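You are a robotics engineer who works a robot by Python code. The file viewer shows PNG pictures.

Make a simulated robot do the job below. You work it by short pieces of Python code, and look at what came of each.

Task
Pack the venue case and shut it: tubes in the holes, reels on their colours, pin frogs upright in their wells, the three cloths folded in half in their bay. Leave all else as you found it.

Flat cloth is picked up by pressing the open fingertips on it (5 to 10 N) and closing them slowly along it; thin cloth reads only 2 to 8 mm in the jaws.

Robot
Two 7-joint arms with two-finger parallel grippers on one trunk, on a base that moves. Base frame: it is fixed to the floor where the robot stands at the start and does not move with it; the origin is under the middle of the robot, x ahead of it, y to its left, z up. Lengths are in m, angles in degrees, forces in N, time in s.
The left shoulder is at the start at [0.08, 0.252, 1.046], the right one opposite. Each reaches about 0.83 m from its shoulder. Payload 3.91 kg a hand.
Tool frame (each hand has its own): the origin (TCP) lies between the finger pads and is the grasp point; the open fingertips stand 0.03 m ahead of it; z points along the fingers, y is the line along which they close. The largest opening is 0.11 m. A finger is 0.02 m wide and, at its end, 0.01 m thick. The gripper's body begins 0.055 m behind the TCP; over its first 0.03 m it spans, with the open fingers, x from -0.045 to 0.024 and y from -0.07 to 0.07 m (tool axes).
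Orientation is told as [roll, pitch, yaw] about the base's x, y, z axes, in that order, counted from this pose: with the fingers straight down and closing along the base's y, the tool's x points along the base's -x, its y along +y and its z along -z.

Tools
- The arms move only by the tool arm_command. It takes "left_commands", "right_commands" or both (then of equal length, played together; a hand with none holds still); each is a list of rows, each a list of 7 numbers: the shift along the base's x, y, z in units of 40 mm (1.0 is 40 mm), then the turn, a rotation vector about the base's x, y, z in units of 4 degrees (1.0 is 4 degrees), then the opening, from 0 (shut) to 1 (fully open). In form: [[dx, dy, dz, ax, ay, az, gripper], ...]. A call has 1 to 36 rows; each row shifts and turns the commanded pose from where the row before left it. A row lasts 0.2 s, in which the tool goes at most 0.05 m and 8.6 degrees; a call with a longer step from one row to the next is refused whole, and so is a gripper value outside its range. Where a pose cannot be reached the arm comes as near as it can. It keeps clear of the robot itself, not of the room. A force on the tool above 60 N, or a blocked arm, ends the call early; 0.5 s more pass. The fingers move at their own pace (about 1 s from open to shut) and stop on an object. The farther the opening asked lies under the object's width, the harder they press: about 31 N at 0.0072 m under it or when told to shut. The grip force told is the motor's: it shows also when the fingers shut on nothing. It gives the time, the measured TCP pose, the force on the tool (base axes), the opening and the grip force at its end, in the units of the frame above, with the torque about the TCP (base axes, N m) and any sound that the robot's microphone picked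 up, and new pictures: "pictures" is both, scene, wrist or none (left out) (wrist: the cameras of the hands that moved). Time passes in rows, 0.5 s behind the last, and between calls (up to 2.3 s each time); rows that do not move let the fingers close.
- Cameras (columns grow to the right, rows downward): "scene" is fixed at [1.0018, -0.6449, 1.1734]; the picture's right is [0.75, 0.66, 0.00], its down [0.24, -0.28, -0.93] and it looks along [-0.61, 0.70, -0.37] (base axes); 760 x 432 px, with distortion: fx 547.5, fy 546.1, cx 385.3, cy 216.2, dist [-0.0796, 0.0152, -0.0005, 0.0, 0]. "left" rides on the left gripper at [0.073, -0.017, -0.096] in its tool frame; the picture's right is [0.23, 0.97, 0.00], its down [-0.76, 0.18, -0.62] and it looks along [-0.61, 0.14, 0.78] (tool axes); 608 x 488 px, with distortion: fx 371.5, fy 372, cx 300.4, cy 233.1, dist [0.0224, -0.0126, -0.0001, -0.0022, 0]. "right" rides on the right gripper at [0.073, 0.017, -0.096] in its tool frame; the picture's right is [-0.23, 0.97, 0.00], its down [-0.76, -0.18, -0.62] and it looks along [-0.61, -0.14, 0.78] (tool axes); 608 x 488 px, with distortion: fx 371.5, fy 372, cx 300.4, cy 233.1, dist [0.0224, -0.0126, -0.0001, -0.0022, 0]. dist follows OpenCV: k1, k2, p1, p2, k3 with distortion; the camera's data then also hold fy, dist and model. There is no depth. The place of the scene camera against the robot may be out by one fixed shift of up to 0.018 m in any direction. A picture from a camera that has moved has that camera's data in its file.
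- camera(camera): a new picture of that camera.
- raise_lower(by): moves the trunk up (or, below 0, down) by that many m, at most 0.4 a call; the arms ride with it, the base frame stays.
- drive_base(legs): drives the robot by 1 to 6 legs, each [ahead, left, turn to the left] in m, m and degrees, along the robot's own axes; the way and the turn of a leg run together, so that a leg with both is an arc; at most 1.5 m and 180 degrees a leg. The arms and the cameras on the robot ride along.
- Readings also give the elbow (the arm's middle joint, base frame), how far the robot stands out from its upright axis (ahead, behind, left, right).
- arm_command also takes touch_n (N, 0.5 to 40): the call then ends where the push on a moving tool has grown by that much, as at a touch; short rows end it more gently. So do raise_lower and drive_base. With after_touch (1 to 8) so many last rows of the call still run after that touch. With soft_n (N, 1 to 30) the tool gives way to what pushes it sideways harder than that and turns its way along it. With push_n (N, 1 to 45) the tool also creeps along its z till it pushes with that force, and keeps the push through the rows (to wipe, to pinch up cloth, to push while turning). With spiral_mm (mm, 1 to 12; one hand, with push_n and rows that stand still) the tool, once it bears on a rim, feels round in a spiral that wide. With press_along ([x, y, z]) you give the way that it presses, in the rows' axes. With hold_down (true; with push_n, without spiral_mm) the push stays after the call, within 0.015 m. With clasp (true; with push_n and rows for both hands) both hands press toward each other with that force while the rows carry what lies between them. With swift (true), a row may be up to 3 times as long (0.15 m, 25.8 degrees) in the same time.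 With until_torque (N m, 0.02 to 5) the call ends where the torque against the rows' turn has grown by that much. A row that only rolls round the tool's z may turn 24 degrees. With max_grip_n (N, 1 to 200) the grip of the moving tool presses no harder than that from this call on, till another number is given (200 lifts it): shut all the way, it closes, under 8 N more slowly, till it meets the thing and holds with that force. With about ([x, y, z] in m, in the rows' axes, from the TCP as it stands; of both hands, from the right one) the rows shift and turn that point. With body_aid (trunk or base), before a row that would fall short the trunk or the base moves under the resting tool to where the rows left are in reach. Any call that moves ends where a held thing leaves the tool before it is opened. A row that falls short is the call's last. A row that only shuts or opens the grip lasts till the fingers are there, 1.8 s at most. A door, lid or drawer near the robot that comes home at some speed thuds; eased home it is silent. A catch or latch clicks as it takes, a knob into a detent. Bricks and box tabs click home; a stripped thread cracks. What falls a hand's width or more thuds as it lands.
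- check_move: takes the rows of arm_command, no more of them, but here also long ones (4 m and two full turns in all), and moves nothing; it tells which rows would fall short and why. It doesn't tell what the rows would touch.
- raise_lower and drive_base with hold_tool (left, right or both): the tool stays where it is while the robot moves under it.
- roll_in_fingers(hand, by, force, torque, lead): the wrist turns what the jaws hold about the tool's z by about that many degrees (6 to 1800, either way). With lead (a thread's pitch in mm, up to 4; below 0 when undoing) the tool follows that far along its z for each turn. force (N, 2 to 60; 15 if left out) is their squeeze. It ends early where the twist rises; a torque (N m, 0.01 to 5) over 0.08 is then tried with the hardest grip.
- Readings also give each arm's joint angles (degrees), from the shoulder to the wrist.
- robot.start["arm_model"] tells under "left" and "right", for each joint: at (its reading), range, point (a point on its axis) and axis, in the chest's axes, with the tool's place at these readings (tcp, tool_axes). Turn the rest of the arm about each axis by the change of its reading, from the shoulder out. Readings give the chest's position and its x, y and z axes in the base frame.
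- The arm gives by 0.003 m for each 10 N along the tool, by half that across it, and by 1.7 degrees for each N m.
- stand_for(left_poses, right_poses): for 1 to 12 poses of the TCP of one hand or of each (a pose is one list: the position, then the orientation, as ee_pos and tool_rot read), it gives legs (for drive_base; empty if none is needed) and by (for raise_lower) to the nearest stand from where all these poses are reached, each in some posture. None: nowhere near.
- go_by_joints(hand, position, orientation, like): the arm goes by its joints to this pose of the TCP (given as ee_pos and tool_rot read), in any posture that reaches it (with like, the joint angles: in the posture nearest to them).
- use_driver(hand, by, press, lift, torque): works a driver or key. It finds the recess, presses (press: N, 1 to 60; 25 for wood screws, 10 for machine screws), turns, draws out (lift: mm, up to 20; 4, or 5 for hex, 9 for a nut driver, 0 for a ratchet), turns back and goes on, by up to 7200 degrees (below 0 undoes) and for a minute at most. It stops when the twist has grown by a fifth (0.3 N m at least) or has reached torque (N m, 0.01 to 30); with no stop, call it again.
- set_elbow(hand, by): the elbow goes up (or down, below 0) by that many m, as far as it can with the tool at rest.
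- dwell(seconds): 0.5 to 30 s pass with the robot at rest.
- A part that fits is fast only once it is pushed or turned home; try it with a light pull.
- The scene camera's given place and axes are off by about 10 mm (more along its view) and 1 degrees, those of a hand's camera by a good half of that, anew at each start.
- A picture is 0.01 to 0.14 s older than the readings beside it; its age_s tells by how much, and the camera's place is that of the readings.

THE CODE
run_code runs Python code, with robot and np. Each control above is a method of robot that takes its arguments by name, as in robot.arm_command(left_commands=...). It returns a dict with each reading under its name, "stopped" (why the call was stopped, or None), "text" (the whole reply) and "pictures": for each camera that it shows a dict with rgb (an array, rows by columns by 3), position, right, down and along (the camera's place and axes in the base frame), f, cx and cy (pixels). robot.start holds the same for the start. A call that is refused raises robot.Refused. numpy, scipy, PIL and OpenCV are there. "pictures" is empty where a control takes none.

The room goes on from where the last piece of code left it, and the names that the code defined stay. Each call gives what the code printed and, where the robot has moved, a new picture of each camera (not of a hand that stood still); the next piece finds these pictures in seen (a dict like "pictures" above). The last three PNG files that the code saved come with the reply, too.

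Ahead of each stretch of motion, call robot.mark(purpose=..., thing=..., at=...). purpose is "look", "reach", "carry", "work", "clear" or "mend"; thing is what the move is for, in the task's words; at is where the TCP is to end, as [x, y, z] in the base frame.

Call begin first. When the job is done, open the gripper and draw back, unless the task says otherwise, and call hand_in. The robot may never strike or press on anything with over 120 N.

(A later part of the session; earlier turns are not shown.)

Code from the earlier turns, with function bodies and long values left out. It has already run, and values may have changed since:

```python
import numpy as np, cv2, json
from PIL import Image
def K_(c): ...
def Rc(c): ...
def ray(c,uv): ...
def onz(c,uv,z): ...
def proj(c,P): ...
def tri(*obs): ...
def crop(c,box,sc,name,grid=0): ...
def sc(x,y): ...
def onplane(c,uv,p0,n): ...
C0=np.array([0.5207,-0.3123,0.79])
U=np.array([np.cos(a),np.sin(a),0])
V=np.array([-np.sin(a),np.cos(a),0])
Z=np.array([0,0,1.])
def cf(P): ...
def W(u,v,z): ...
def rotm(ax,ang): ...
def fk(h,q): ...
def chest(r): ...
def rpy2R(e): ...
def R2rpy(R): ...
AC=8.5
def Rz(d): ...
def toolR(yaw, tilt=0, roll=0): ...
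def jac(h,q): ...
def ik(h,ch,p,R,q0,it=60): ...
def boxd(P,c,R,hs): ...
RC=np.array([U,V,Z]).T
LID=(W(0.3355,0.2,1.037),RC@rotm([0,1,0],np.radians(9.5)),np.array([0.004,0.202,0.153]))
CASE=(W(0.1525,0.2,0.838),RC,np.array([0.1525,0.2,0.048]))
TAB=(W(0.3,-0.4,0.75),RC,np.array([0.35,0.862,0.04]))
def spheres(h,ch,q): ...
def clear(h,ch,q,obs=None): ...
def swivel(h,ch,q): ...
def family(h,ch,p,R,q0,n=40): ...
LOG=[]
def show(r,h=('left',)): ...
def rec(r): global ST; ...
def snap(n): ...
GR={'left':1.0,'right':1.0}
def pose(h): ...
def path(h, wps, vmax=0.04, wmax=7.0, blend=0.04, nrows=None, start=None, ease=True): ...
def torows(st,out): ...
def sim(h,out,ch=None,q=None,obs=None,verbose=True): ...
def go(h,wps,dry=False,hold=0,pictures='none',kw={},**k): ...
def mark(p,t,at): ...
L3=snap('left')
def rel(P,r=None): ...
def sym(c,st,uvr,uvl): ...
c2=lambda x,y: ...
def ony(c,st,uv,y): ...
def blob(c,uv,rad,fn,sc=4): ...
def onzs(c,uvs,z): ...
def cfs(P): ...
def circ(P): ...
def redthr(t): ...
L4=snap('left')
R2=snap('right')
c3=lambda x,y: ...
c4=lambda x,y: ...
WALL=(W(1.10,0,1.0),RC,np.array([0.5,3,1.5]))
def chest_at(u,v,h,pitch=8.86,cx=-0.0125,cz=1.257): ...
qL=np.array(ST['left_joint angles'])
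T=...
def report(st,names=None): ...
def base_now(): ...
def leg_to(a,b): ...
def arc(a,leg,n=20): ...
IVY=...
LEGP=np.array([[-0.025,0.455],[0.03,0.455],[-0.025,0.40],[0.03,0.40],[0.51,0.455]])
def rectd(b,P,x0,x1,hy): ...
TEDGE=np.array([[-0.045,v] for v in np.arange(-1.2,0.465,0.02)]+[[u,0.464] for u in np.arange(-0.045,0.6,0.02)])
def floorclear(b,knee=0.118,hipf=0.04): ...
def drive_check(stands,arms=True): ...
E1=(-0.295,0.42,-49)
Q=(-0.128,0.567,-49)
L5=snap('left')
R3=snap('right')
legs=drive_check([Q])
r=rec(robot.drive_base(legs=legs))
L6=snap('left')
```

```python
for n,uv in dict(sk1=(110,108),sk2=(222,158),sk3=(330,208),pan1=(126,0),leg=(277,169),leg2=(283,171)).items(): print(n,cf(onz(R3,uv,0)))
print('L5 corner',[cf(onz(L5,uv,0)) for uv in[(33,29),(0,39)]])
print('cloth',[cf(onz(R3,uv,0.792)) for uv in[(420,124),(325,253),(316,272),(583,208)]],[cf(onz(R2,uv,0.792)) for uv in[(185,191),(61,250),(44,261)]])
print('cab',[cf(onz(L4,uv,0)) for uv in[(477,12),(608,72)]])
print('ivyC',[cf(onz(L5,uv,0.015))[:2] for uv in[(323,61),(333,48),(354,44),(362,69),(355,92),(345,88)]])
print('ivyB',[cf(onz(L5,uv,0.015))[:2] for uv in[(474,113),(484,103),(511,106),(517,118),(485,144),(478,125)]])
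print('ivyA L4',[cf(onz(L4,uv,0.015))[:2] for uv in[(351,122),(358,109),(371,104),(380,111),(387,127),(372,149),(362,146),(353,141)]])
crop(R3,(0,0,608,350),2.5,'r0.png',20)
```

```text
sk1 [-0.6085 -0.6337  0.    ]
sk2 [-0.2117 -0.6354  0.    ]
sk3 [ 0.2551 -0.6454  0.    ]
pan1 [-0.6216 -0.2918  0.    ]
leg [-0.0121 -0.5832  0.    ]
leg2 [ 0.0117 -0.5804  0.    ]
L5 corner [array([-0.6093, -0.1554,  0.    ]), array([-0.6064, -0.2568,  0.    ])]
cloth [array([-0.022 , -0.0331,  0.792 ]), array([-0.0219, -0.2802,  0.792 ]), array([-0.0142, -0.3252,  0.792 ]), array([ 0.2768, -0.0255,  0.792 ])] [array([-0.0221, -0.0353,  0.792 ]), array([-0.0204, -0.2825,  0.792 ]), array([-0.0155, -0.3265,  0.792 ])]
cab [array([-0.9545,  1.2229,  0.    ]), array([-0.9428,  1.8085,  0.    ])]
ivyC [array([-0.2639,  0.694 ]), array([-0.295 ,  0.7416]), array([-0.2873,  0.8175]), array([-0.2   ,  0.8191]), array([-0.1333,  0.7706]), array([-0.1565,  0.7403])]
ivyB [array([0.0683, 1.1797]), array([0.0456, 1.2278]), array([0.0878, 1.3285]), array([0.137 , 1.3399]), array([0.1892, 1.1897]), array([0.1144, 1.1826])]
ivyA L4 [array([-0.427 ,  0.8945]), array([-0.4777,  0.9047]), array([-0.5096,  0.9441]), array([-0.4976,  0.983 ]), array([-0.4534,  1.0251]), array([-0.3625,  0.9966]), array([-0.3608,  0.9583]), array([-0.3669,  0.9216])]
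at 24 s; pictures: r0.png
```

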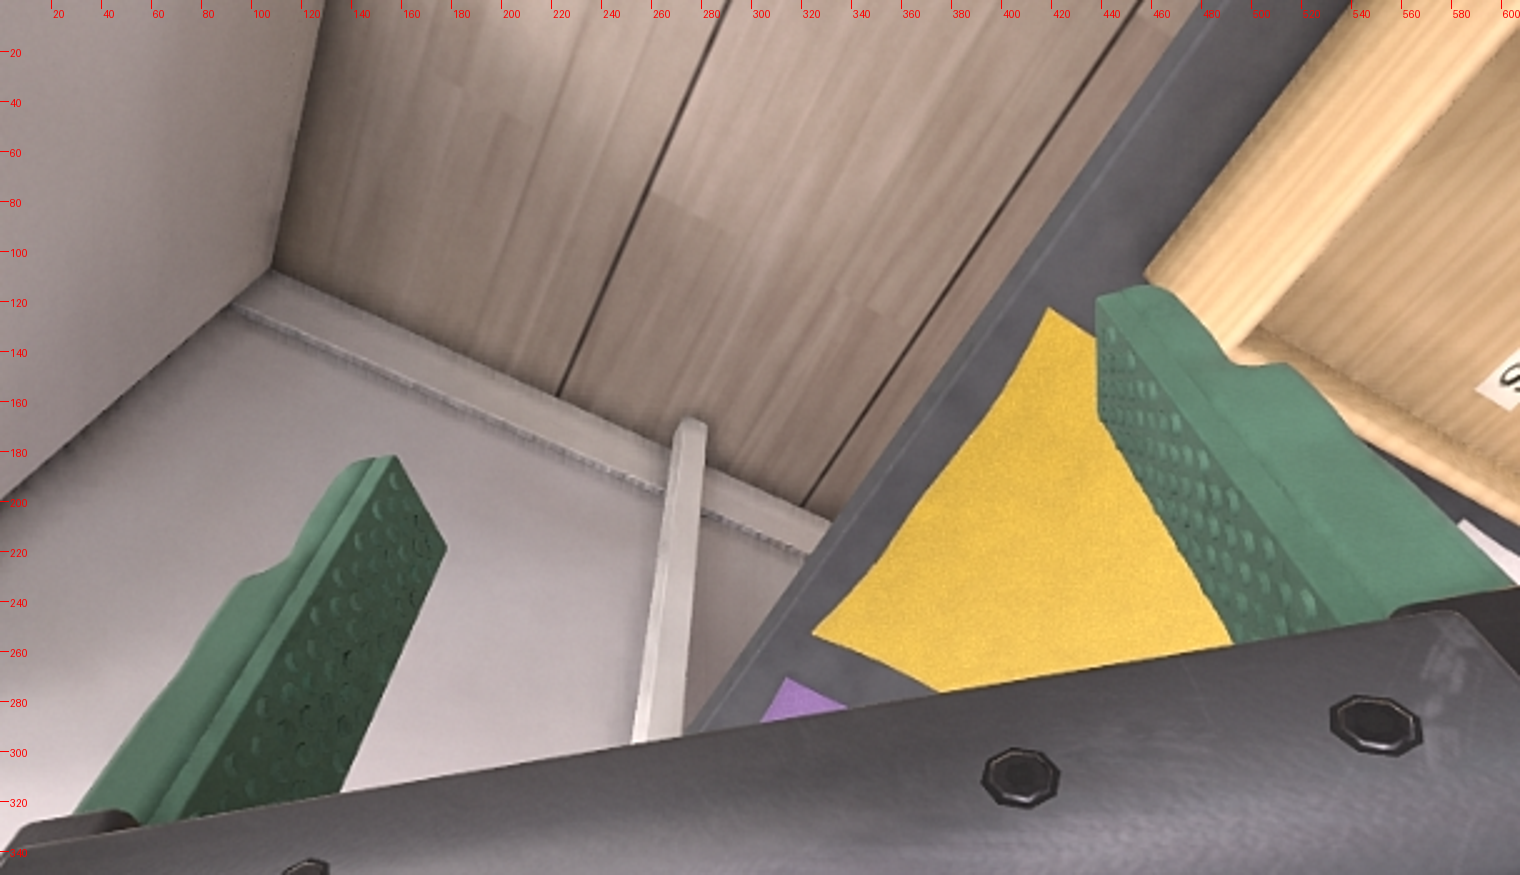

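```python
def ortho(c,z,ur,vr,res):
    us=np.arange(ur[1],ur[0],-res);vs=np.arange(vr[1],vr[0],-res)   # up = +u, left = +v
    uu,vv=np.meshgrid(us,vs,indexing='ij');P=C0*[1,1,0]+uu.reshape(-1,1)*U+vv.reshape(-1,1)*V+z*Z
    Qc=(P-np.array(c['position']))@Rc(c);x=Qc[:,0]/Qc[:,2];y=Qc[:,1]/Qc[:,2];r2=x*x+y*y;k1,k2,p1,p2,k3=c['dist'];f=1+k1*r2+k2*r2*r2
    px=(c['f']*(x*f+2*p1*x*y+p2*(r2+2*x*x))+c['cx']);py=(c['fy']*(y*f+p1*(r2+2*y*y)+2*p2*x*y)+c['cy']);bad=(Qc[:,2]<=0)|(r2>2);px[bad]=-10
    return cv2.remap(c['rgb'],px.reshape(uu.shape).astype(np.float32),py.reshape(uu.shape).astype(np.float32),cv2.INTER_CUBIC)
def ogrid(im,ur,vr,res,step):
    im=im.copy()
    for u in np.arange(np.ceil(ur[0]/step)*step,ur[1],step):
        y=int(round((ur[1]-u)/res));cv2.putText(im,'%.2f'%u,(2,y-2),0,0.4,(255,0,0),1)
        for v in np.arange(np.ceil(vr[0]/step)*step,vr[1],step):
            x=int(round((vr[1]-v)/res));cv2.drawMarker(im,(x,y),(255,0,0),cv2.MARKER_CROSS,5,1)
    for v in np.arange(np.ceil(vr[0]/step)*step,vr[1],step):
        x=int(round((vr[1]-v)/res));cv2.putText(im,'%.2f'%v,(x-12,im.shape[0]-4),0,0.4,(255,0,0),1)
    return im
def orthos(cs,z,ur,vr,res,step,name): Image.fromarray(np.hstack([ogrid(ortho(c,z,ur,vr,res),ur,vr,res,step) for c in cs])).save(name)
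orthos([L3,L4,L5],0.015,(-0.7,0.3),(0.3,1.4),0.002,0.1,'o.png')
for r_ in LOG: print(r_['time_s'],r_['robot x, y, heading'],r_.get('stopped'),[k for k in r_ if 'sound' in k or 'heard' in k])
```

```text
0.0 [0.0006, -0.0018, -0.1] None []
7.3 [-0.0018, 0.1117, -4.7] stopped in leg 1: the robot was blocked (base on something outside, left, 0.04 m up); the commanded pose is now the measured one []
11.1 [-0.0018, 0.1117, -4.7] None []
14.5 [-0.0018, 0.1117, -4.7] None []
17.4 [-0.0017, 0.1117, -4.7] None []
21.9 [0.1656, 0.0555, -41.0] None []
23.5 [0.1658, 0.0554, -41.1] stopped in leg 1: the robot was blocked (the scanner: something stands in the base's way); the commanded pose is now the measured one []
at 24 s; pictures: o.png
```

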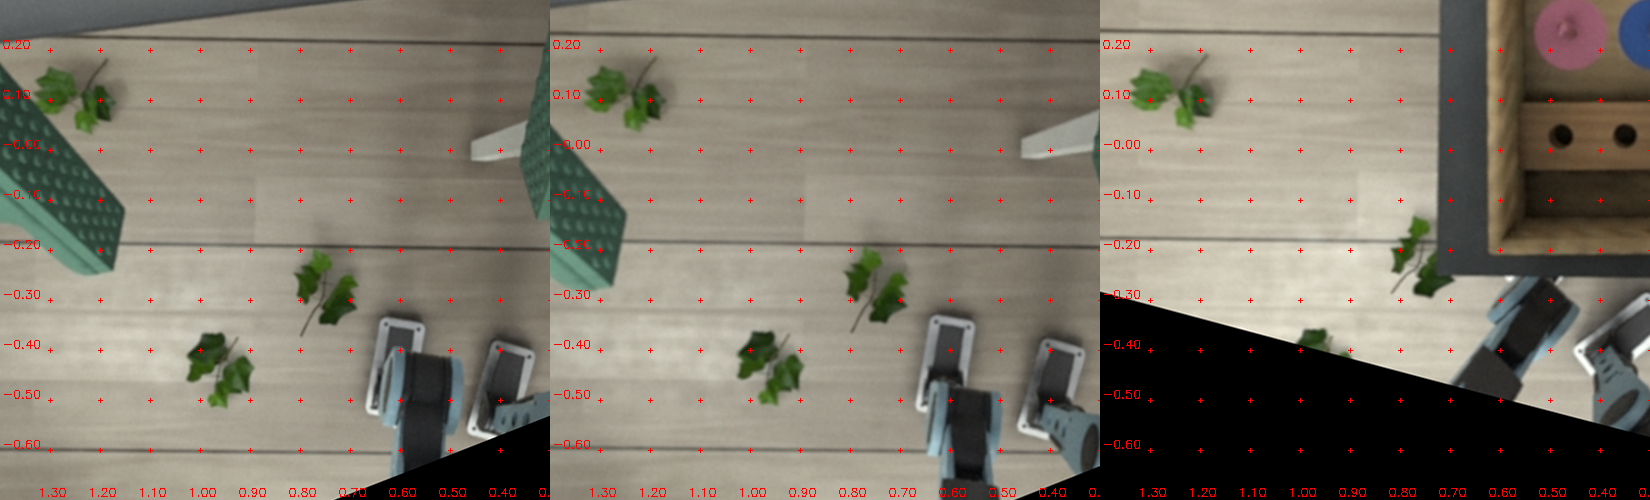

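```python
PANEL=(W(-1.11,-0.655,1.0),RC,np.array([0.5,0.5,1.5]));RWALL=(W(0,-1.135,1.0),RC,np.array([3,0.5,1.5]));CAB=(W(-1.25,2.1,0.45),RC,np.array([0.33,0.9,0.46]))
TAB=(W(0.275,-0.075,0.775),RC,np.array([0.32,0.54,0.015]))
OBS=(LID,CASE,TAB,WALL,PANEL,RWALL,CAB)
def clear(h,ch,q,obs=None):
    S=spheres(h,ch,q); return [float((boxd(S[:,:3],*o)-S[:,3]).min()) for o in (obs or OBS)]
IVYC=np.array([[-0.27,0.69],[-0.295,0.74],[-0.287,0.82],[-0.2,0.82],[-0.133,0.77],[-0.156,0.74],[-0.19,0.69]])
IVYAB=np.array([[-0.427,0.89],[-0.478,0.90],[-0.51,0.944],[-0.367,0.92],[-0.36,0.96],[-0.36,1.0],[0.04,1.225],[0.07,1.175],[0.19,1.185]])
IVY=np.vstack([IVYC,IVYAB])
LEGP=np.array([[-0.025,0.455],[0.03,0.455],[-0.025,0.40],[0.03,0.40],[0.51,0.455],[-0.025,-0.575],[0.03,-0.575]])
def floorclear(b,hipf=0.04):
    cd=lambda P:np.linalg.norm(P-np.array(b[:2]),axis=1).min()
    return np.array([cd(IVY),rectd(b,IVY,-0.16,0.16,0.21),cd(LEGP),rectd(b,LEGP,-0.16,0.16,0.21),rectd(b,TEDGE,-0.14,hipf,0.175)])
G=(-0.49,0.39,90)
legs=drive_check([(-0.375,0.375,-35),G])
```

```text
[-0.03  -0.083 14.6  ] ivy,leg,edge [0.275 0.02  0.272 0.022 0.099]  left [0.114 0.339 0.425 0.297 0.774 0.837 0.939] right [0.47  0.35  0.429 0.713 0.089 0.422 1.048]
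[ -0.117   0.082 125.   ] ivy,leg,edge [0.311 0.047 0.351 0.098 0.199]  left [0.189 0.339 0.435 0.383 0.496 0.921 0.462] right [0.232 0.292 0.388 0.472 0.12  0.422 0.761]
at 24 s; pictures: none, as the robot has not moved
```

```python
mark('mend','ivy sprig on the floor',W(-0.28,0.77,1.157))
r=rec(robot.drive_base(legs=legs));show(r,('left','right'));L7=snap('left');R5=snap('right')
```

```text
stopped None t 30.2
left case [-0.7466  0.7514  1.2006] rot [0.4, 34.9, 119.5] F [0.2, 0.1, -0.1] T [-0.01, 0.01, -0.05] w 0.11 g 0.0
   q [102.1, 49.3, -77.1, 96.5, 129.6, -115.3, 80.4] elbow [-0.9807  0.6283  1.275 ]
right case [-0.2895  0.7733  1.1578] rot [0.0, 0.3, 99.5] F [0.1, -0.1, 0.1] T [0.01, 0.0, 0.0] w 0.11 g 0.1
   q [91.1, 45.3, -63.3, 117.4, -84.6, 111.4, -107.9] elbow [-0.025   0.6622  1.234 ]
base [-0.4922  0.3912] 91.3 chest [-0.0195, -0.0082, 1.2573] out [0.53, 0.28, 0.56, 0.54]
  + stops so far 2
  + cut short leg 2
at 30 s; pictures: scene, right, left
```

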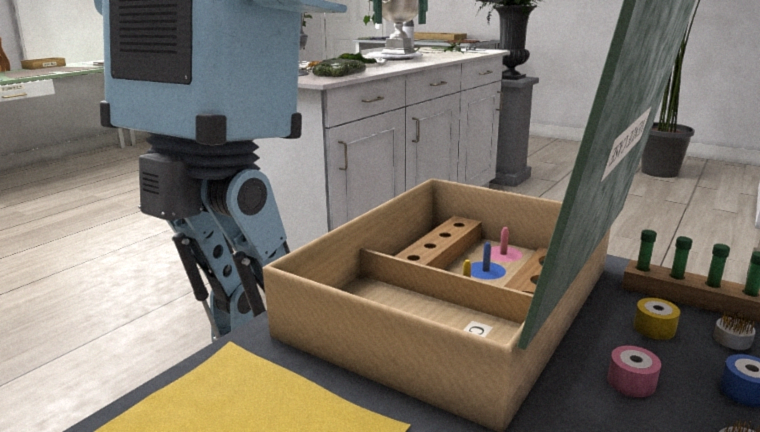

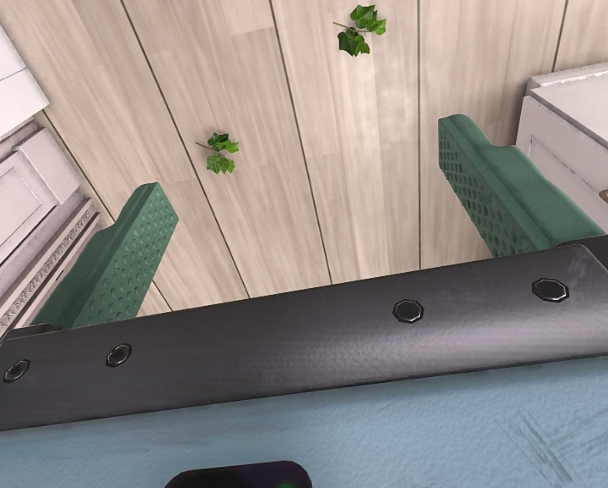

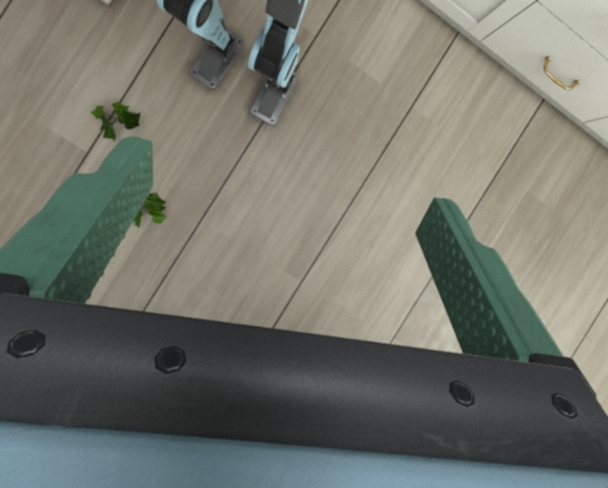

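```python
print(r['text'][-200:])
orthos([L4,L5,L7],0.015,(-0.45,-0.05),(0.6,0.95),0.0008,0.05,'o.png')
mark('mend','ivy sprig on the floor',W(-0.29,0.77,0.76))
r=rec(robot.raise_lower(by=-0.4));show(r,('left','right'));print(r['chest axes'],r['trunk travel left (down, up)'])
L8=snap('left');R6=snap('right')
```

```text
out: [0.53, 0.28, 0.56, 0.54]
chest position: [-0.0195, -0.0082, 1.2573]
chest axes: [[-0.166, 0.9742, -0.1529], [-0.9858, -0.1679, 0.0002], [-0.0254, 0.1508, 0.9882]]
stops so far: 2
cut short: leg 2
stopped None t 35.7
left case [-0.7471  0.7509  0.8015] rot [0.3, 35.0, 119.6] F [0.2, -0.5, 0.0] T [0.06, 0.02, -0.04] w 0.11 g 0.0
   q [121.4, 57.3, -50.6, 122.8, 138.9, -115.1, 103.1] elbow [-1.0158  0.7092  0.811 ]
right case [-0.2896  0.7732  0.7584] rot [-0.2, 0.2, 99.5] F [-0.3, 0.2, 0.2] T [-0.04, -0.05, 0.0] w 0.11 g 0.0
   q [123.0, 47.6, -50.7, 140.1, -70.3, 115.5, -85.5] elbow [-0.0159  0.7711  0.8079]
base [-0.4922  0.3912] 91.3 chest [-0.0409, 0.1162, 0.8516] out [0.53, 0.32, 0.6, 0.56]
  + stops so far 2
[[-0.1199, 0.7029, -0.7011], [-0.9858, -0.1681, 0.0], [-0.1179, 0.6911, 0.7131]] [-0.107, 0.407]
at 36 s; pictures: scene, right, left, o.png
```

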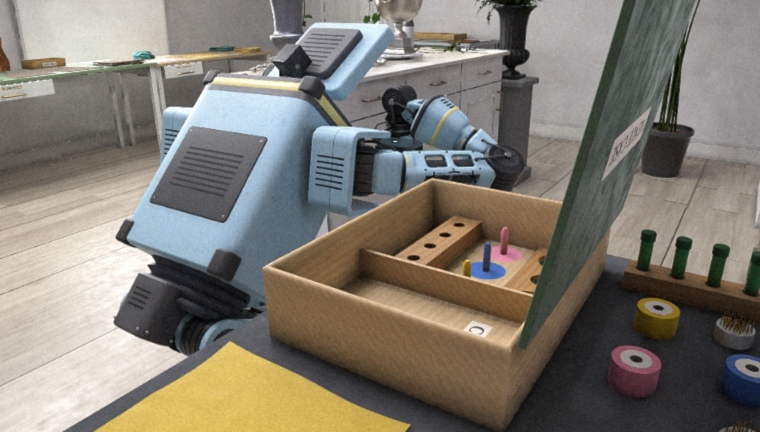

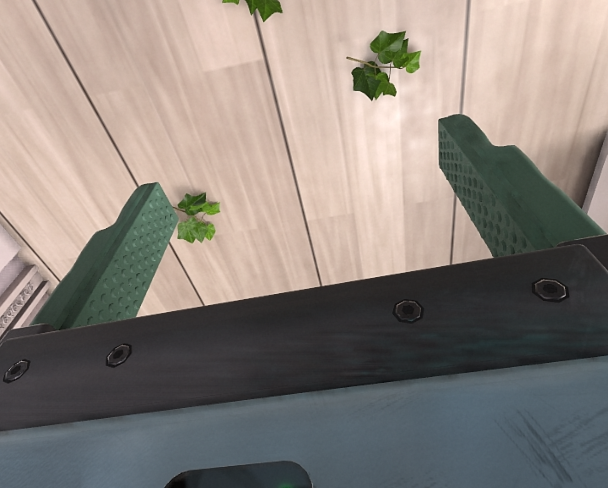

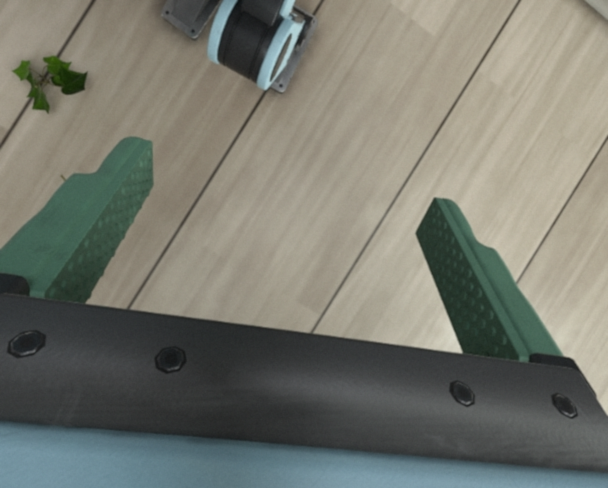

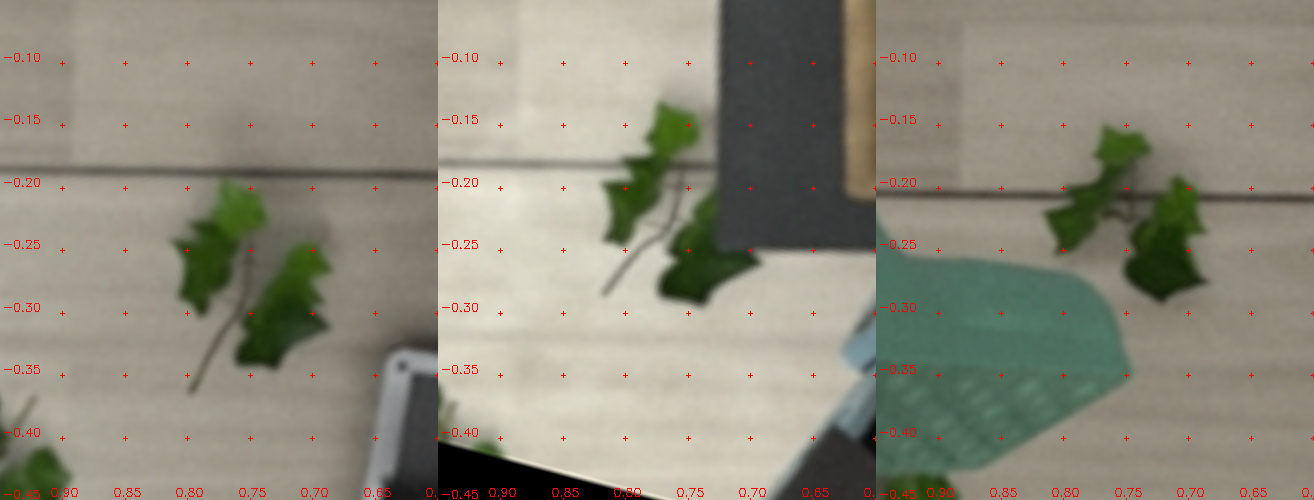

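```python
mark('mend','ivy sprig on the floor',W(-0.22,0.745,0.24))
r=rec(robot.raise_lower(by=-0.085));show(r,('right',));print(r['chest axes'],r['trunk travel left (down, up)'])
wp=[(W(-0.215,0.745,0.24),toolR(90))]
go('right',wp,dry=True)
print(robot.check_move(right_commands=torows(*path('right',wp+[(W(-0.215,0.75,0.035),toolR(90))])))['text'])
```

```text
stopped None t 37.3
right case [-0.2894  0.775   0.6747] rot [0.0, 0.3, 99.5] F [-0.2, 0.1, 0.3] T [0.0, -0.05, 0.0] w 0.11 g 0.1
   q [125.1, 47.4, -48.4, 143.9, -67.6, 115.4, -81.3] elbow [-0.0165  0.7944  0.7221]
base [-0.4922  0.3911] 91.3 chest [-0.0447, 0.1391, 0.7705] out [0.52, 0.31, 0.6, 0.56]
  + stops so far 2
[[-0.1133, 0.6641, -0.739], [-0.9858, -0.1681, 0.0], [-0.1242, 0.7285, 0.6737]] [-0.022, 0.492]
sim ok False clear [0.3921 0.1884 0.1039 0.4976 0.7396 1.1287 0.6821] at [7 8 8 7 0 0 0] of 13 q [  70.   60.  -79.  118. -145.   66. -111.] sw 88
13 rows right hand would fall short: row 1, 2, 3, 4, 5, 6, 7, 8, 9, 10, 11, 12, 13 (row 1: joint 4, 6 at its end (1 is at the shoulder); short by 0.018 m and 0.0 degrees; another posture of the arm reaches the last pose; with body_aid the robot looks for a place from which the rows are in reach)
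right hand would fall short: row 1, 2, 3, 4, 5, 6, 7, 8, 9, 10, 11, 12, 13, 14 (row 1: joint 4, 6 at its end (1 is at the shoulder); short by 0.019 m and 0.0 degrees; another posture of the arm reaches the last pose; with body_aid the robot looks for a place from which the rows are in reach)
at 37 s; pictures: scene, right, left
```

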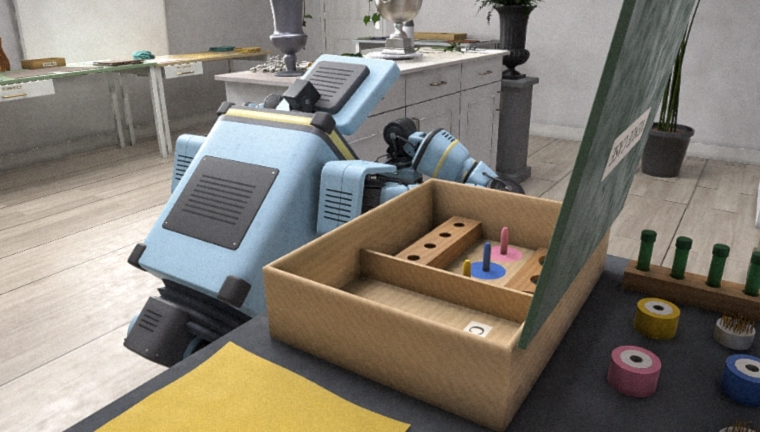

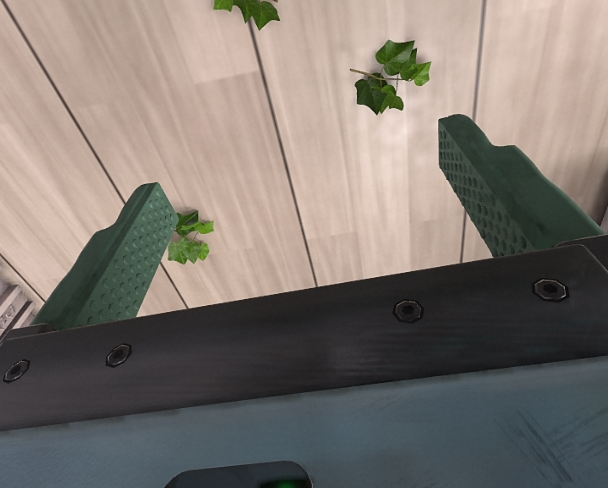

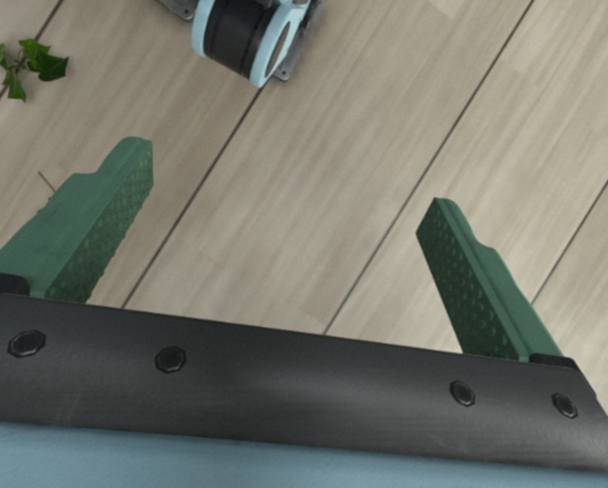

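```python
LEG1=(W(0.0,0.43,0.38),RC,np.array([0.03,0.03,0.38]));OBS=(LID,CASE,TAB,WALL,PANEL,RWALL,CAB,LEG1)
wp=[(W(-0.27,0.85,0.56),toolR(90)),(W(-0.23,0.80,0.38),toolR(90)),(W(-0.215,0.735,0.25),toolR(90))]
go('right',wp,dry=True)
st,out=path('right',wp);rows=torows(st,out)
t=robot.check_move(right_commands=rows)['text']
if 'every row' in t:
    r=go('right',wp);R7=snap('right');crop(R7,(100,0,520,300),3,'r0.png',20)
```

```text
sim ok True clear [0.4006 0.1893 0.1049 0.5023 0.7396 1.1287 0.665  0.0869] at [ 9 11 11  9  0  0  3 13] of 14 q [  68.   61.  -78.  121. -146.   67. -110.] sw 88
14 rows every row is in reach
stopped None t 40.4
right case [-0.2152  0.7353  0.249 ] rot [0.2, 0.2, 98.5] F [-0.4, 0.2, 0.1] T [-0.01, -0.07, 0.01] w 0.11 g 0.1
   q [82.6, 61.6, -95.4, 120.9, -145.2, 62.3, -103.6] elbow [0.0349 0.6584 0.603 ]
base [-0.4922  0.3912] 91.3 chest [-0.0448, 0.1393, 0.7701] out [0.52, 0.31, 0.6, 0.6]
  + right joints allow a turn about the tool's z of [330.0, -100.0]
  + stops so far 2
at 40 s; pictures: scene, right, r0.png
```

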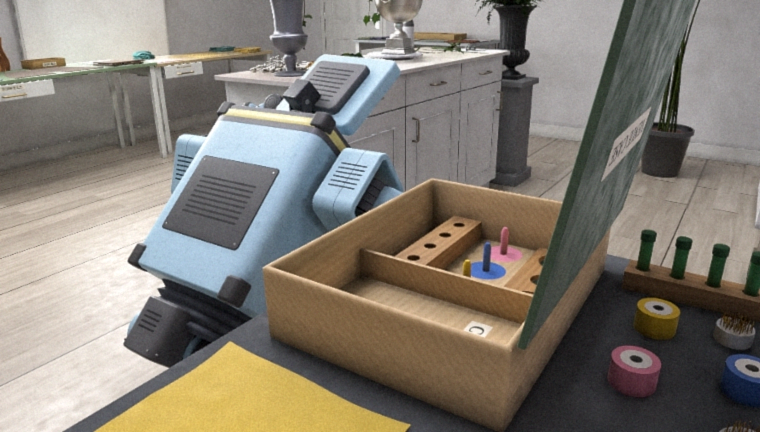

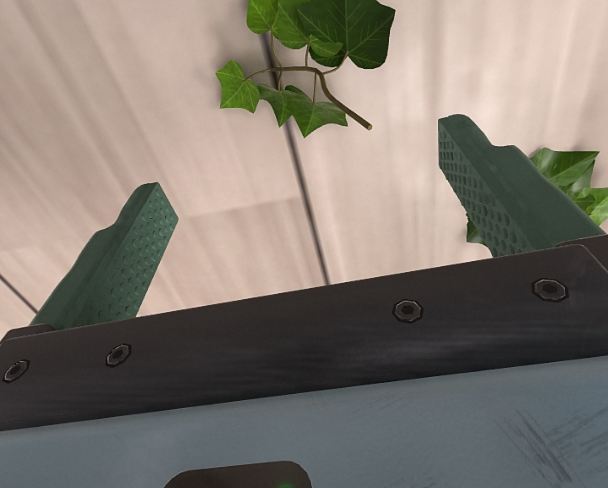

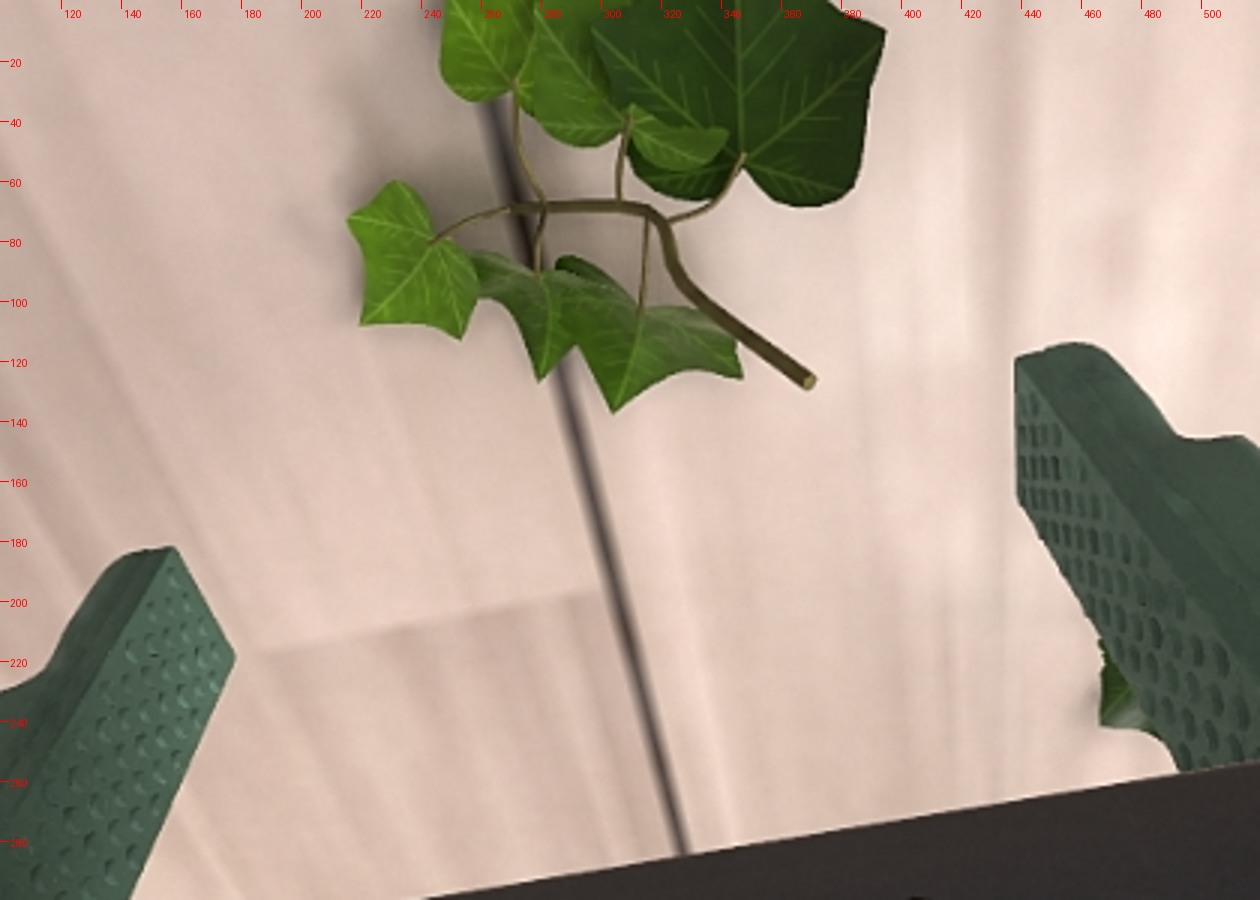

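```python
L9=snap('left')
crop(L9,(0,20,100,120),9,'l0.png',10)
crop(L5,(310,30,380,100),12,'l1.png',10)
crop(L3,(275,105,345,175),12,'l2.png',10)
```

```text
at 40 s; pictures: l0.png, l1.png, l2.png
```

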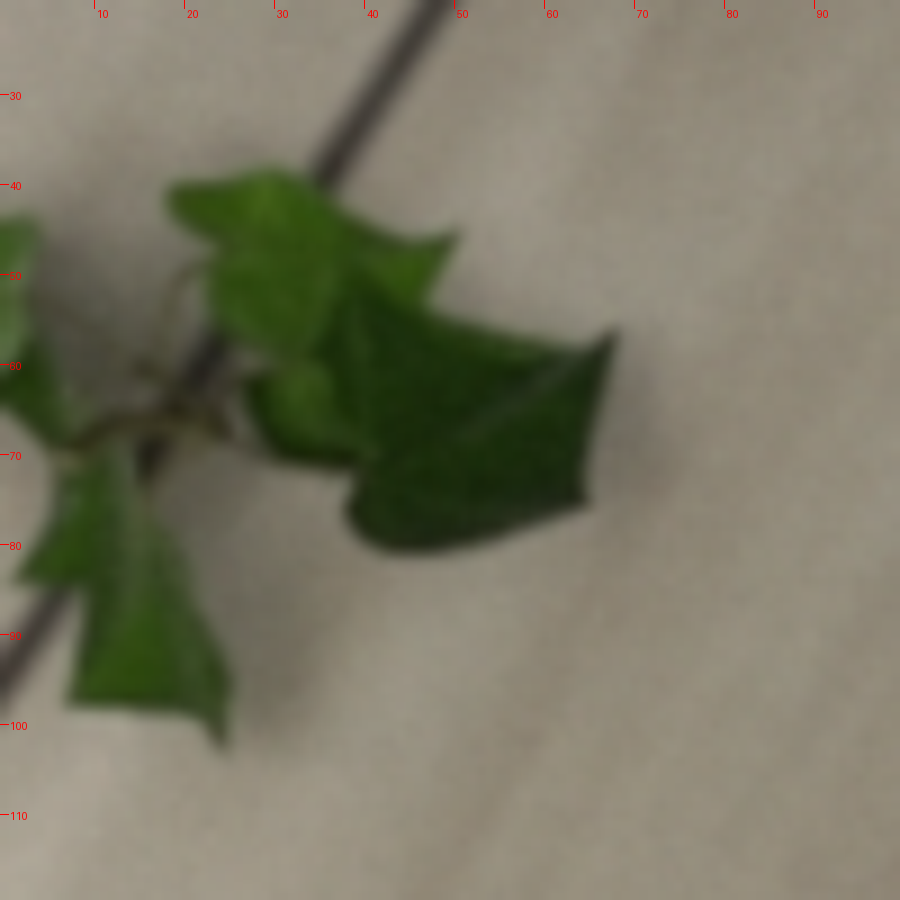

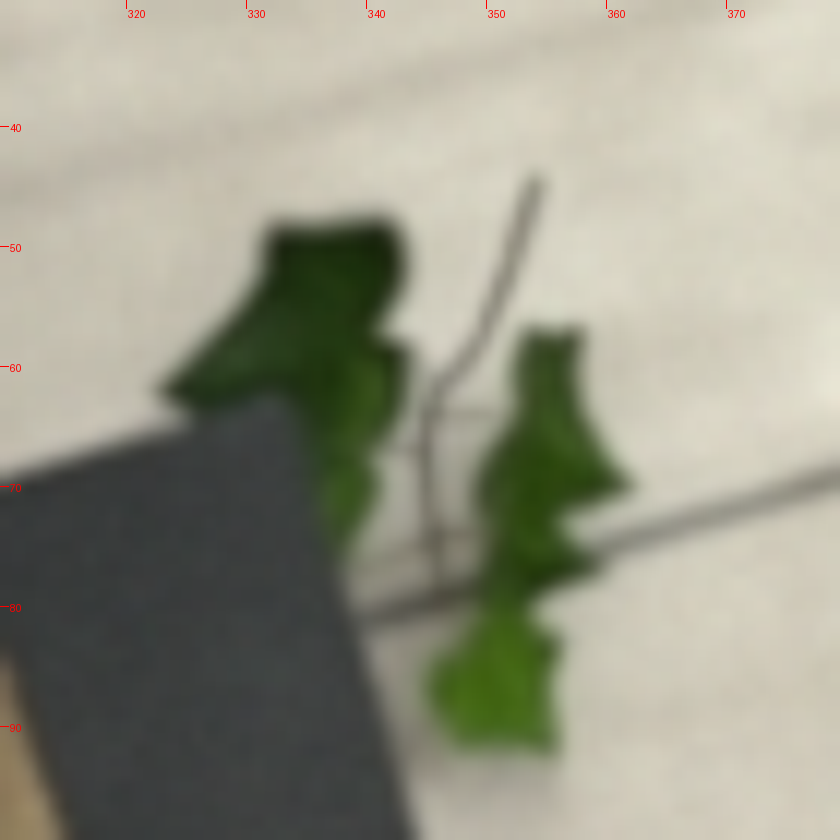

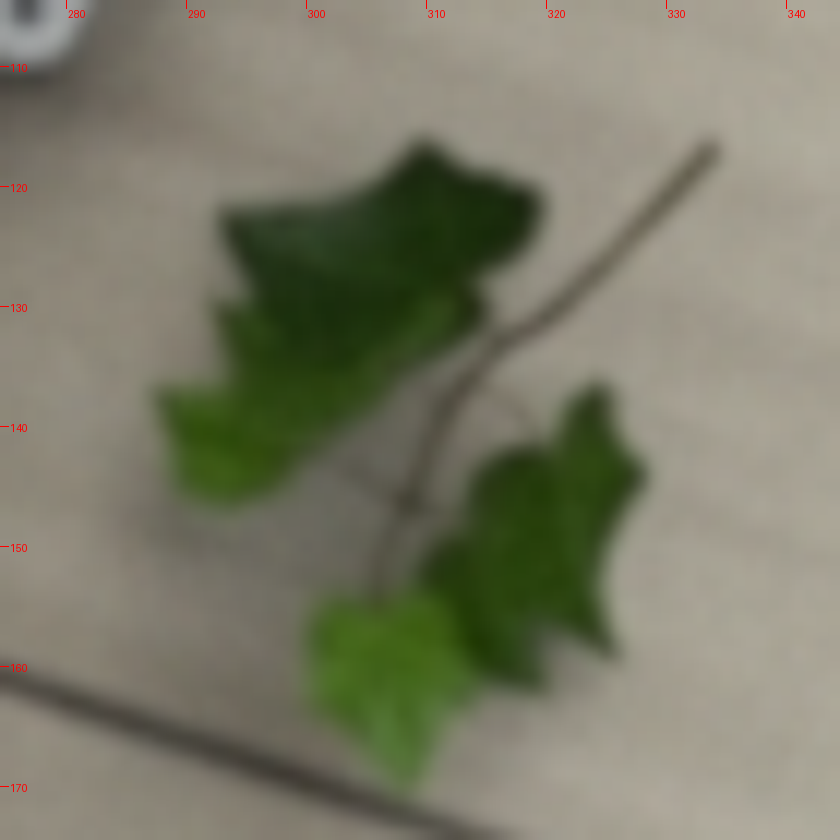

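```python
def T3(*o):
    P,e=tri(*o);return cf(P),e
print('stem end',T3((R7,(369,127)),(L5,(354,44.5))))
print('stem bend',T3((R7,(319,71)),(L5,(345.5,63))))
print('stem bend2',T3((R7,(326,93)),(L5,(349.5,58))))
print('stem node',T3((R7,(280,68)),(L5,(345.5,74.5))))
print('dark corner',T3((R7,(394,10)),(L9,(64.5,75.5)),(L5,(332,48))))
print('tip1',T3((R7,(347,125)),(L9,(24.5,102.5))))
print('tip2',T3((R7,(304,136)),(L9,(7,98)),(L5,(362.5,70))))
print('tip3',T3((R7,(279,126)),(L9,(1,84)),(L5,(360,76.5))))
print('dark tip',T3((L9,(68,56)),(L5,(322.5,62))))
print('light tip',T3((R7,(219.5,107)),(L5,(356,92.5))))
print('light2',T3((R7,(253,112)),(L5,(356.5,82.5))))
print('before: stem end',T3((L3,(334,116.5)),(L4,(320.5,130.5))))
for z in(0.01,0.04,0.08): print(z,cf(onz(L3,(334,116.5),z)))
```

```text
stem end (array([-0.2563,  0.7755,  0.1053]), [0.0048, 0.0048])
stem bend (array([-0.227 ,  0.7483,  0.0527]), [0.0063, 0.0063])
stem bend2 (array([-0.2301,  0.7567,  0.0792]), [0.0061, 0.0061])
stem node (array([-0.1968,  0.7448,  0.0304]), [0.006, 0.006])
dark corner (array([-0.2931,  0.7277,  0.0233]), [0.0069, 0.0018, 0.0073])
tip1 (array([-0.2447,  0.814 , -0.0058]), [0.001, 0.001])
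tip2 (array([-0.2027,  0.8271, -0.0207]), [0.0062, 0.0016, 0.0068])
tip3 (array([-0.1824,  0.8088, -0.0155]), [0.007, 0.0027, 0.0073])
dark tip (array([-0.2672,  0.6928, -0.0009]), [0.0036, 0.0036])
light tip (array([-0.1326,  0.7703,  0.0072]), [0.0058, 0.0058])
light2 (array([-0.1626,  0.7796,  0.0145]), [0.0061, 0.0061])
before: stem end (array([-0.3313,  0.781 ,  0.1514]), [0.002, 0.002])
0.01 [-0.3736  0.7996  0.01  ]
0.04 [-0.3648  0.7953  0.04  ]
0.08 [-0.353   0.7895  0.08  ]
at 40 s; pictures: none, as the robot has not moved
```

```python
print(cf(onz(R7,(326,93),0.079)),cf(onz(R7,(369,127),0.105)))
wp=[(W(-0.238,0.760,0.155),toolR(150))]
go('right',wp,dry=True)
r=go('right',wp);R8=snap('right');crop(R8,(100,0,520,300),3,'r0.png',20)
```

```text
[-0.2311  0.7504  0.079 ] [-0.2553  0.7705  0.105 ]
sim ok True clear [0.4186 0.1984 0.1139 0.5122 0.7398 1.1289 0.7616 0.108 ] at [0 0 0 0 0 0 4 0] of 11 q [  90.   46. -111.   99. -145.   50. -158.] sw 74
11 rows every row is in reach
stopped None t 43.0
right case [-0.2382  0.7593  0.1559] rot [0.0, -0.1, 158.8] F [-0.3, 0.4, 0.2] T [-0.05, -0.05, 0.0] w 0.11 g 0.0
   q [89.0, 46.5, -109.5, 99.3, -145.0, 50.0, -158.4] elbow [-0.0227  0.7115  0.5609]
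base [-0.4922  0.3912] 91.3 chest [-0.0448, 0.1393, 0.7701] out [0.52, 0.31, 0.6, 0.55]
  + right joints allow a turn about the tool's z of [360.0, -40.0]
  + stops so far 2
at 43 s; pictures: scene, right, r0.png
```

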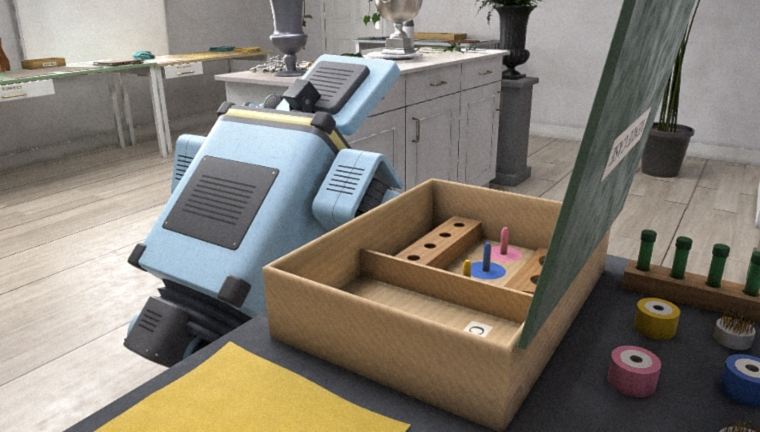

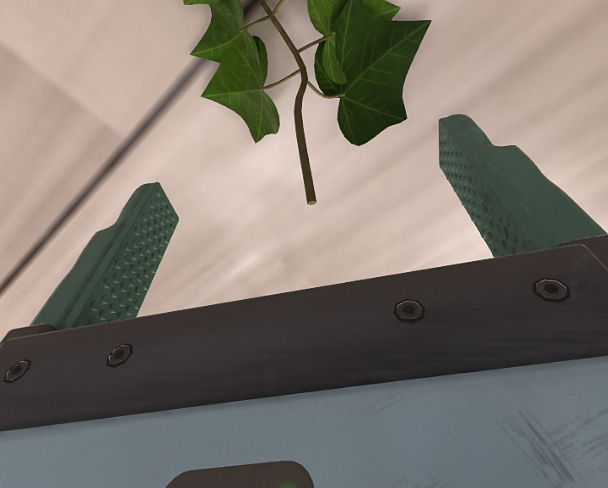

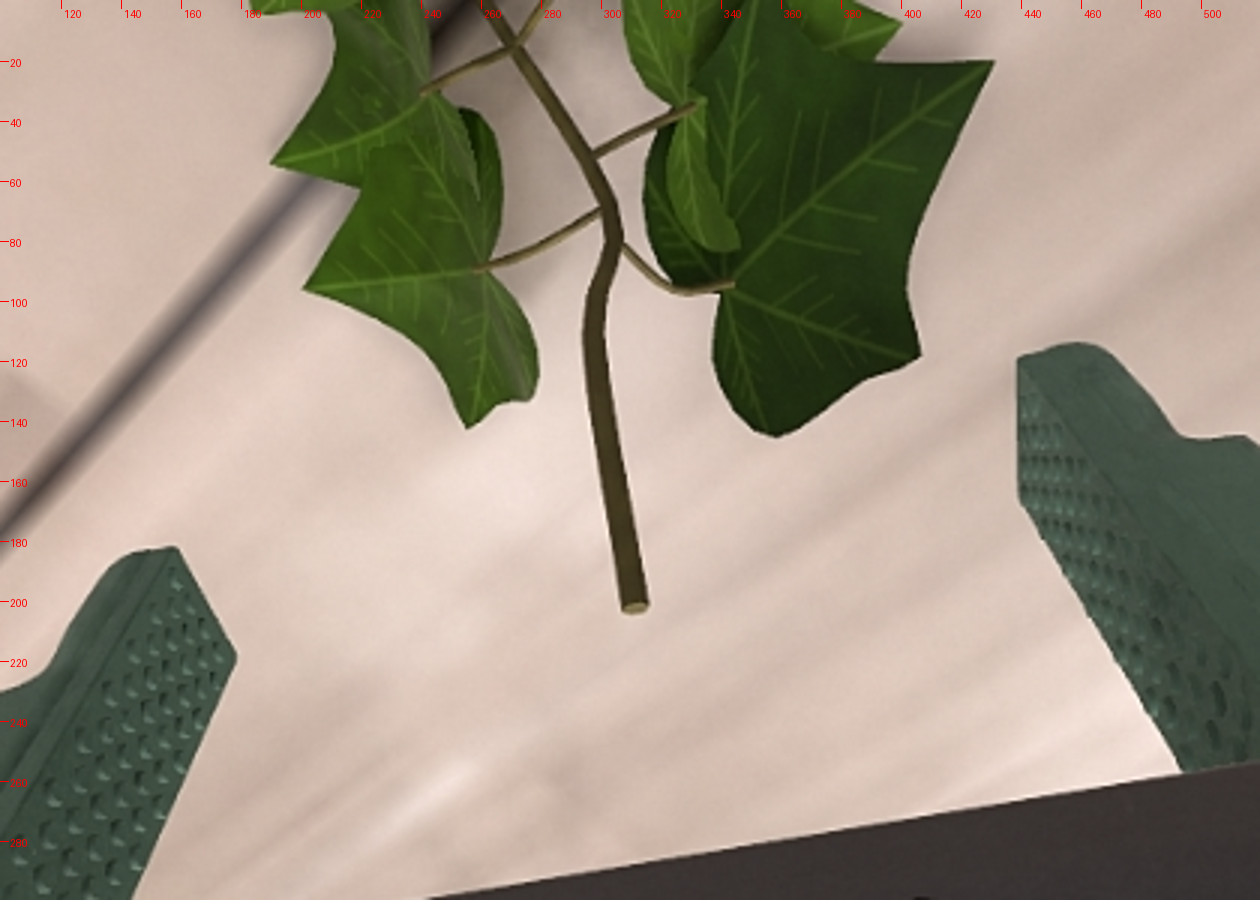

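```python
for n,a,b in[('end',(369,127),(311,202)),('node leaf',(321,73),(306,81)),('node2',(315,70),(301,69)),('node3',(306,67),(297,52)),('node4',(280,68),(271,15)),('tip1',(347,125),(255,142)),('tip2',(304,136),(201,96)),('dark',(394,10),(406,118)),('db',(347,52),(343,94))]:
    print(n,T3((R7,a),(R8,b)))
print(T3((R7,(326,93)),(R8,(297,115))))
```

```text
end (array([-0.2545,  0.7675,  0.1136]), [0.0008, 0.0008])
node leaf (array([-0.2304,  0.7474,  0.0435]), [0.0011, 0.0011])
node2 (array([-0.2261,  0.7471,  0.0329]), [0.0011, 0.0011])
node3 (array([-0.2193,  0.7441,  0.0278]), [0.0006, 0.0006])
node4 (array([-0.1978,  0.7434,  0.0159]), [0.0011, 0.0011])
tip1 (array([-0.2447,  0.808 ,  0.0083]), [0.0009, 0.0009])
tip2 (array([-0.201 ,  0.8187, -0.0126]), [0.0012, 0.0012])
dark (array([-0.2906,  0.7201,  0.0312]), [0.0007, 0.0007])
db (array([-0.2526,  0.7391,  0.0338]), [0.0004, 0.0004])
(array([-0.2316,  0.7539,  0.0756]), [0.0022, 0.0022])
at 43 s; pictures: none, as the robot has not moved
```

```python
pg=W(-0.2375,0.7565,0.088)
mark('mend','ivy sprig on the floor',pg)
r=go('right',[(pg,toolR(150),0.85)],vmax=0.02,kw=dict(touch_n=4))
if not r['stopped']:
    r=rec(robot.arm_command(right_commands=[[0,0,0,0,0,0,0.0]],max_grip_n=10,pictures='none'));GR['right']=0.0;show(r,('right',))
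R9=snap('right')
```

```text
stopped None t 46.2
right case [-0.2378  0.7568  0.0884] rot [-0.4, 0.1, 158.2] F [-0.1, 0.2, 0.4] T [-0.02, -0.03, 0.01] w 0.095 g 0.1
   q [84.2, 38.4, -110.9, 82.8, -145.4, 41.4, -158.4] elbow [-0.0594  0.7099  0.526 ]
base [-0.4922  0.3912] 91.3 chest [-0.0448, 0.1393, 0.7701] out [0.52, 0.31, 0.6, 0.52]
  + right joints allow a turn about the tool's z of [360.0, -40.0]
  + stops so far 2
stopped None t 51.7
right case [-0.2377  0.7566  0.0883] rot [-0.4, 0.1, 158.2] F [0.0, 0.1, 0.2] T [0.0, -0.02, 0.01] w 0.014 g 0.1
   q [84.2, 38.4, -110.9, 82.8, -145.5, 41.4, -158.4] elbow [-0.0594  0.7098  0.525 ]
base [-0.4922  0.3912] 91.3 chest [-0.0448, 0.1393, 0.7701] out [0.52, 0.31, 0.6, 0.52]
  + left_mean force [-0.21, 0.12, 0.1]
  + right_mean force [-0.08, 0.14, 0.24]
  + right joints allow a turn about the tool's z of [360.0, -40.0]
  + stops so far 2
at 52 s; pictures: scene, right
```

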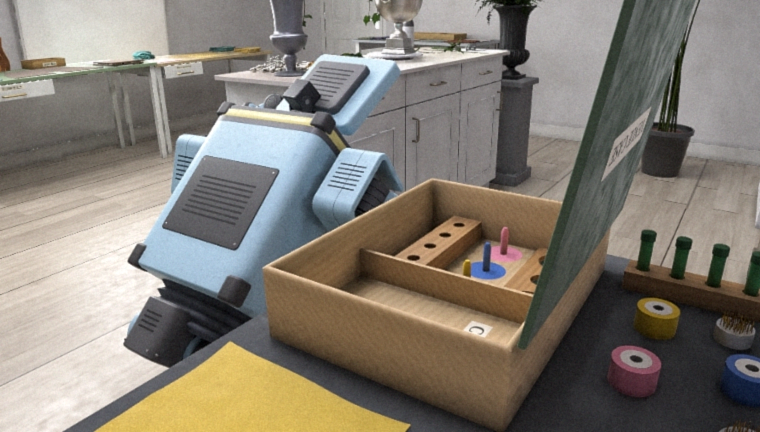

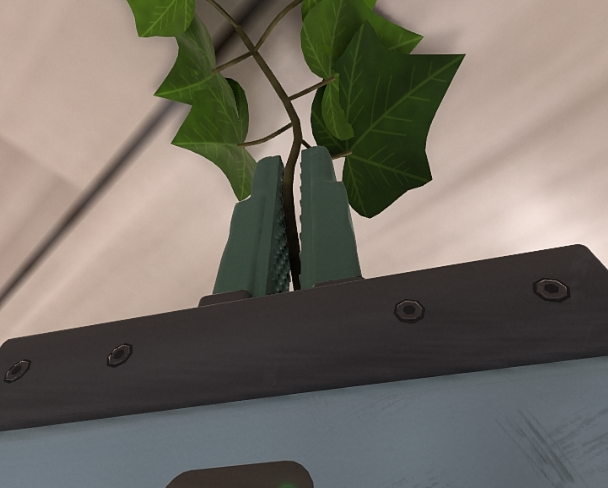

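```python
r=rec(robot.dwell(seconds=0.8));show(r,('right',));R9=snap('right')
```

```text
stopped None t 52.9
right case [-0.2379  0.7574  0.0888] rot [0.6, 0.1, 157.8] F [-1.3, -0.4, 2.8] T [-0.25, 0.04, -0.07] w 0.0057 g 11.3
   q [84.6, 38.4, -111.1, 82.5, -143.5, 40.9, -159.5] elbow [-0.0592  0.7119  0.527 ]
base [-0.4922  0.3912] 91.3 chest [-0.0448, 0.1393, 0.7701] out [0.52, 0.31, 0.6, 0.52]
  + left_mean force [-0.25, 0.1, 0.13]
  + right_mean force [-1.46, -1.21, 3.59]
  + stops so far 2
at 53 s; pictures: scene
```

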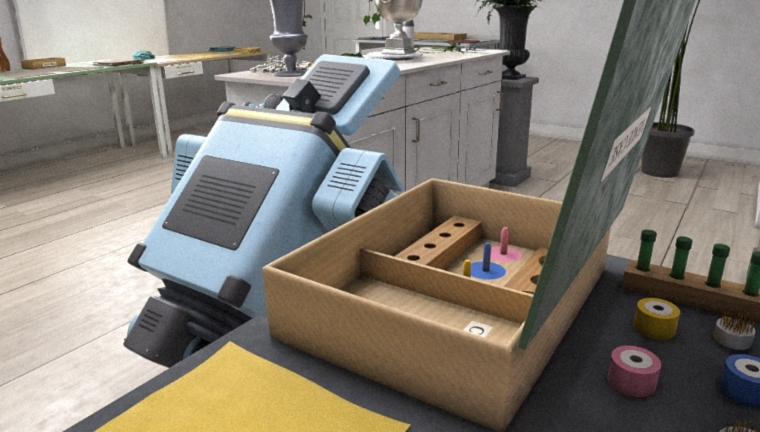

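```python
IVY_GRASP=(pose('right'),base_now().copy())
mark('carry','ivy sprig on the floor',W(-0.25,0.84,0.58))
wp=[(W(-0.2375,0.7565,0.16),toolR(150)),(W(-0.23,0.80,0.38),toolR(120)),(W(-0.25,0.84,0.58),toolR(100))]
go('right',wp,dry=True,vmax=0.035)
r=go('right',wp,vmax=0.035);R10=snap('right')
```

```text
sim ok True clear [0.3886 0.1981 0.1145 0.4976 0.7398 1.1289 0.6839 0.1226] at [11 10  9 10  0  0 15  9] of 16 q [ 130.   63.  -78.  137.  -89.   96. -115.] sw 95
16 rows every row is in reach
stopped None t 56.6
right case [-0.2497  0.8389  0.579 ] rot [-1.0, -0.1, 109.1] F [-0.2, -0.1, -0.3] T [0.02, -0.05, 0.0] w 0.0032 g 8.2
   q [128.2, 62.1, -76.6, 137.3, -89.8, 97.5, -114.7] elbow [0.0353 0.7353 0.7331]
base [-0.4922  0.3912] 91.3 chest [-0.0447, 0.1392, 0.7706] out [0.52, 0.31, 0.6, 0.6]
  + right joints allow a turn about the tool's z of [280.0, -50.0]
  + stops so far 2
at 57 s; pictures: scene, right
```

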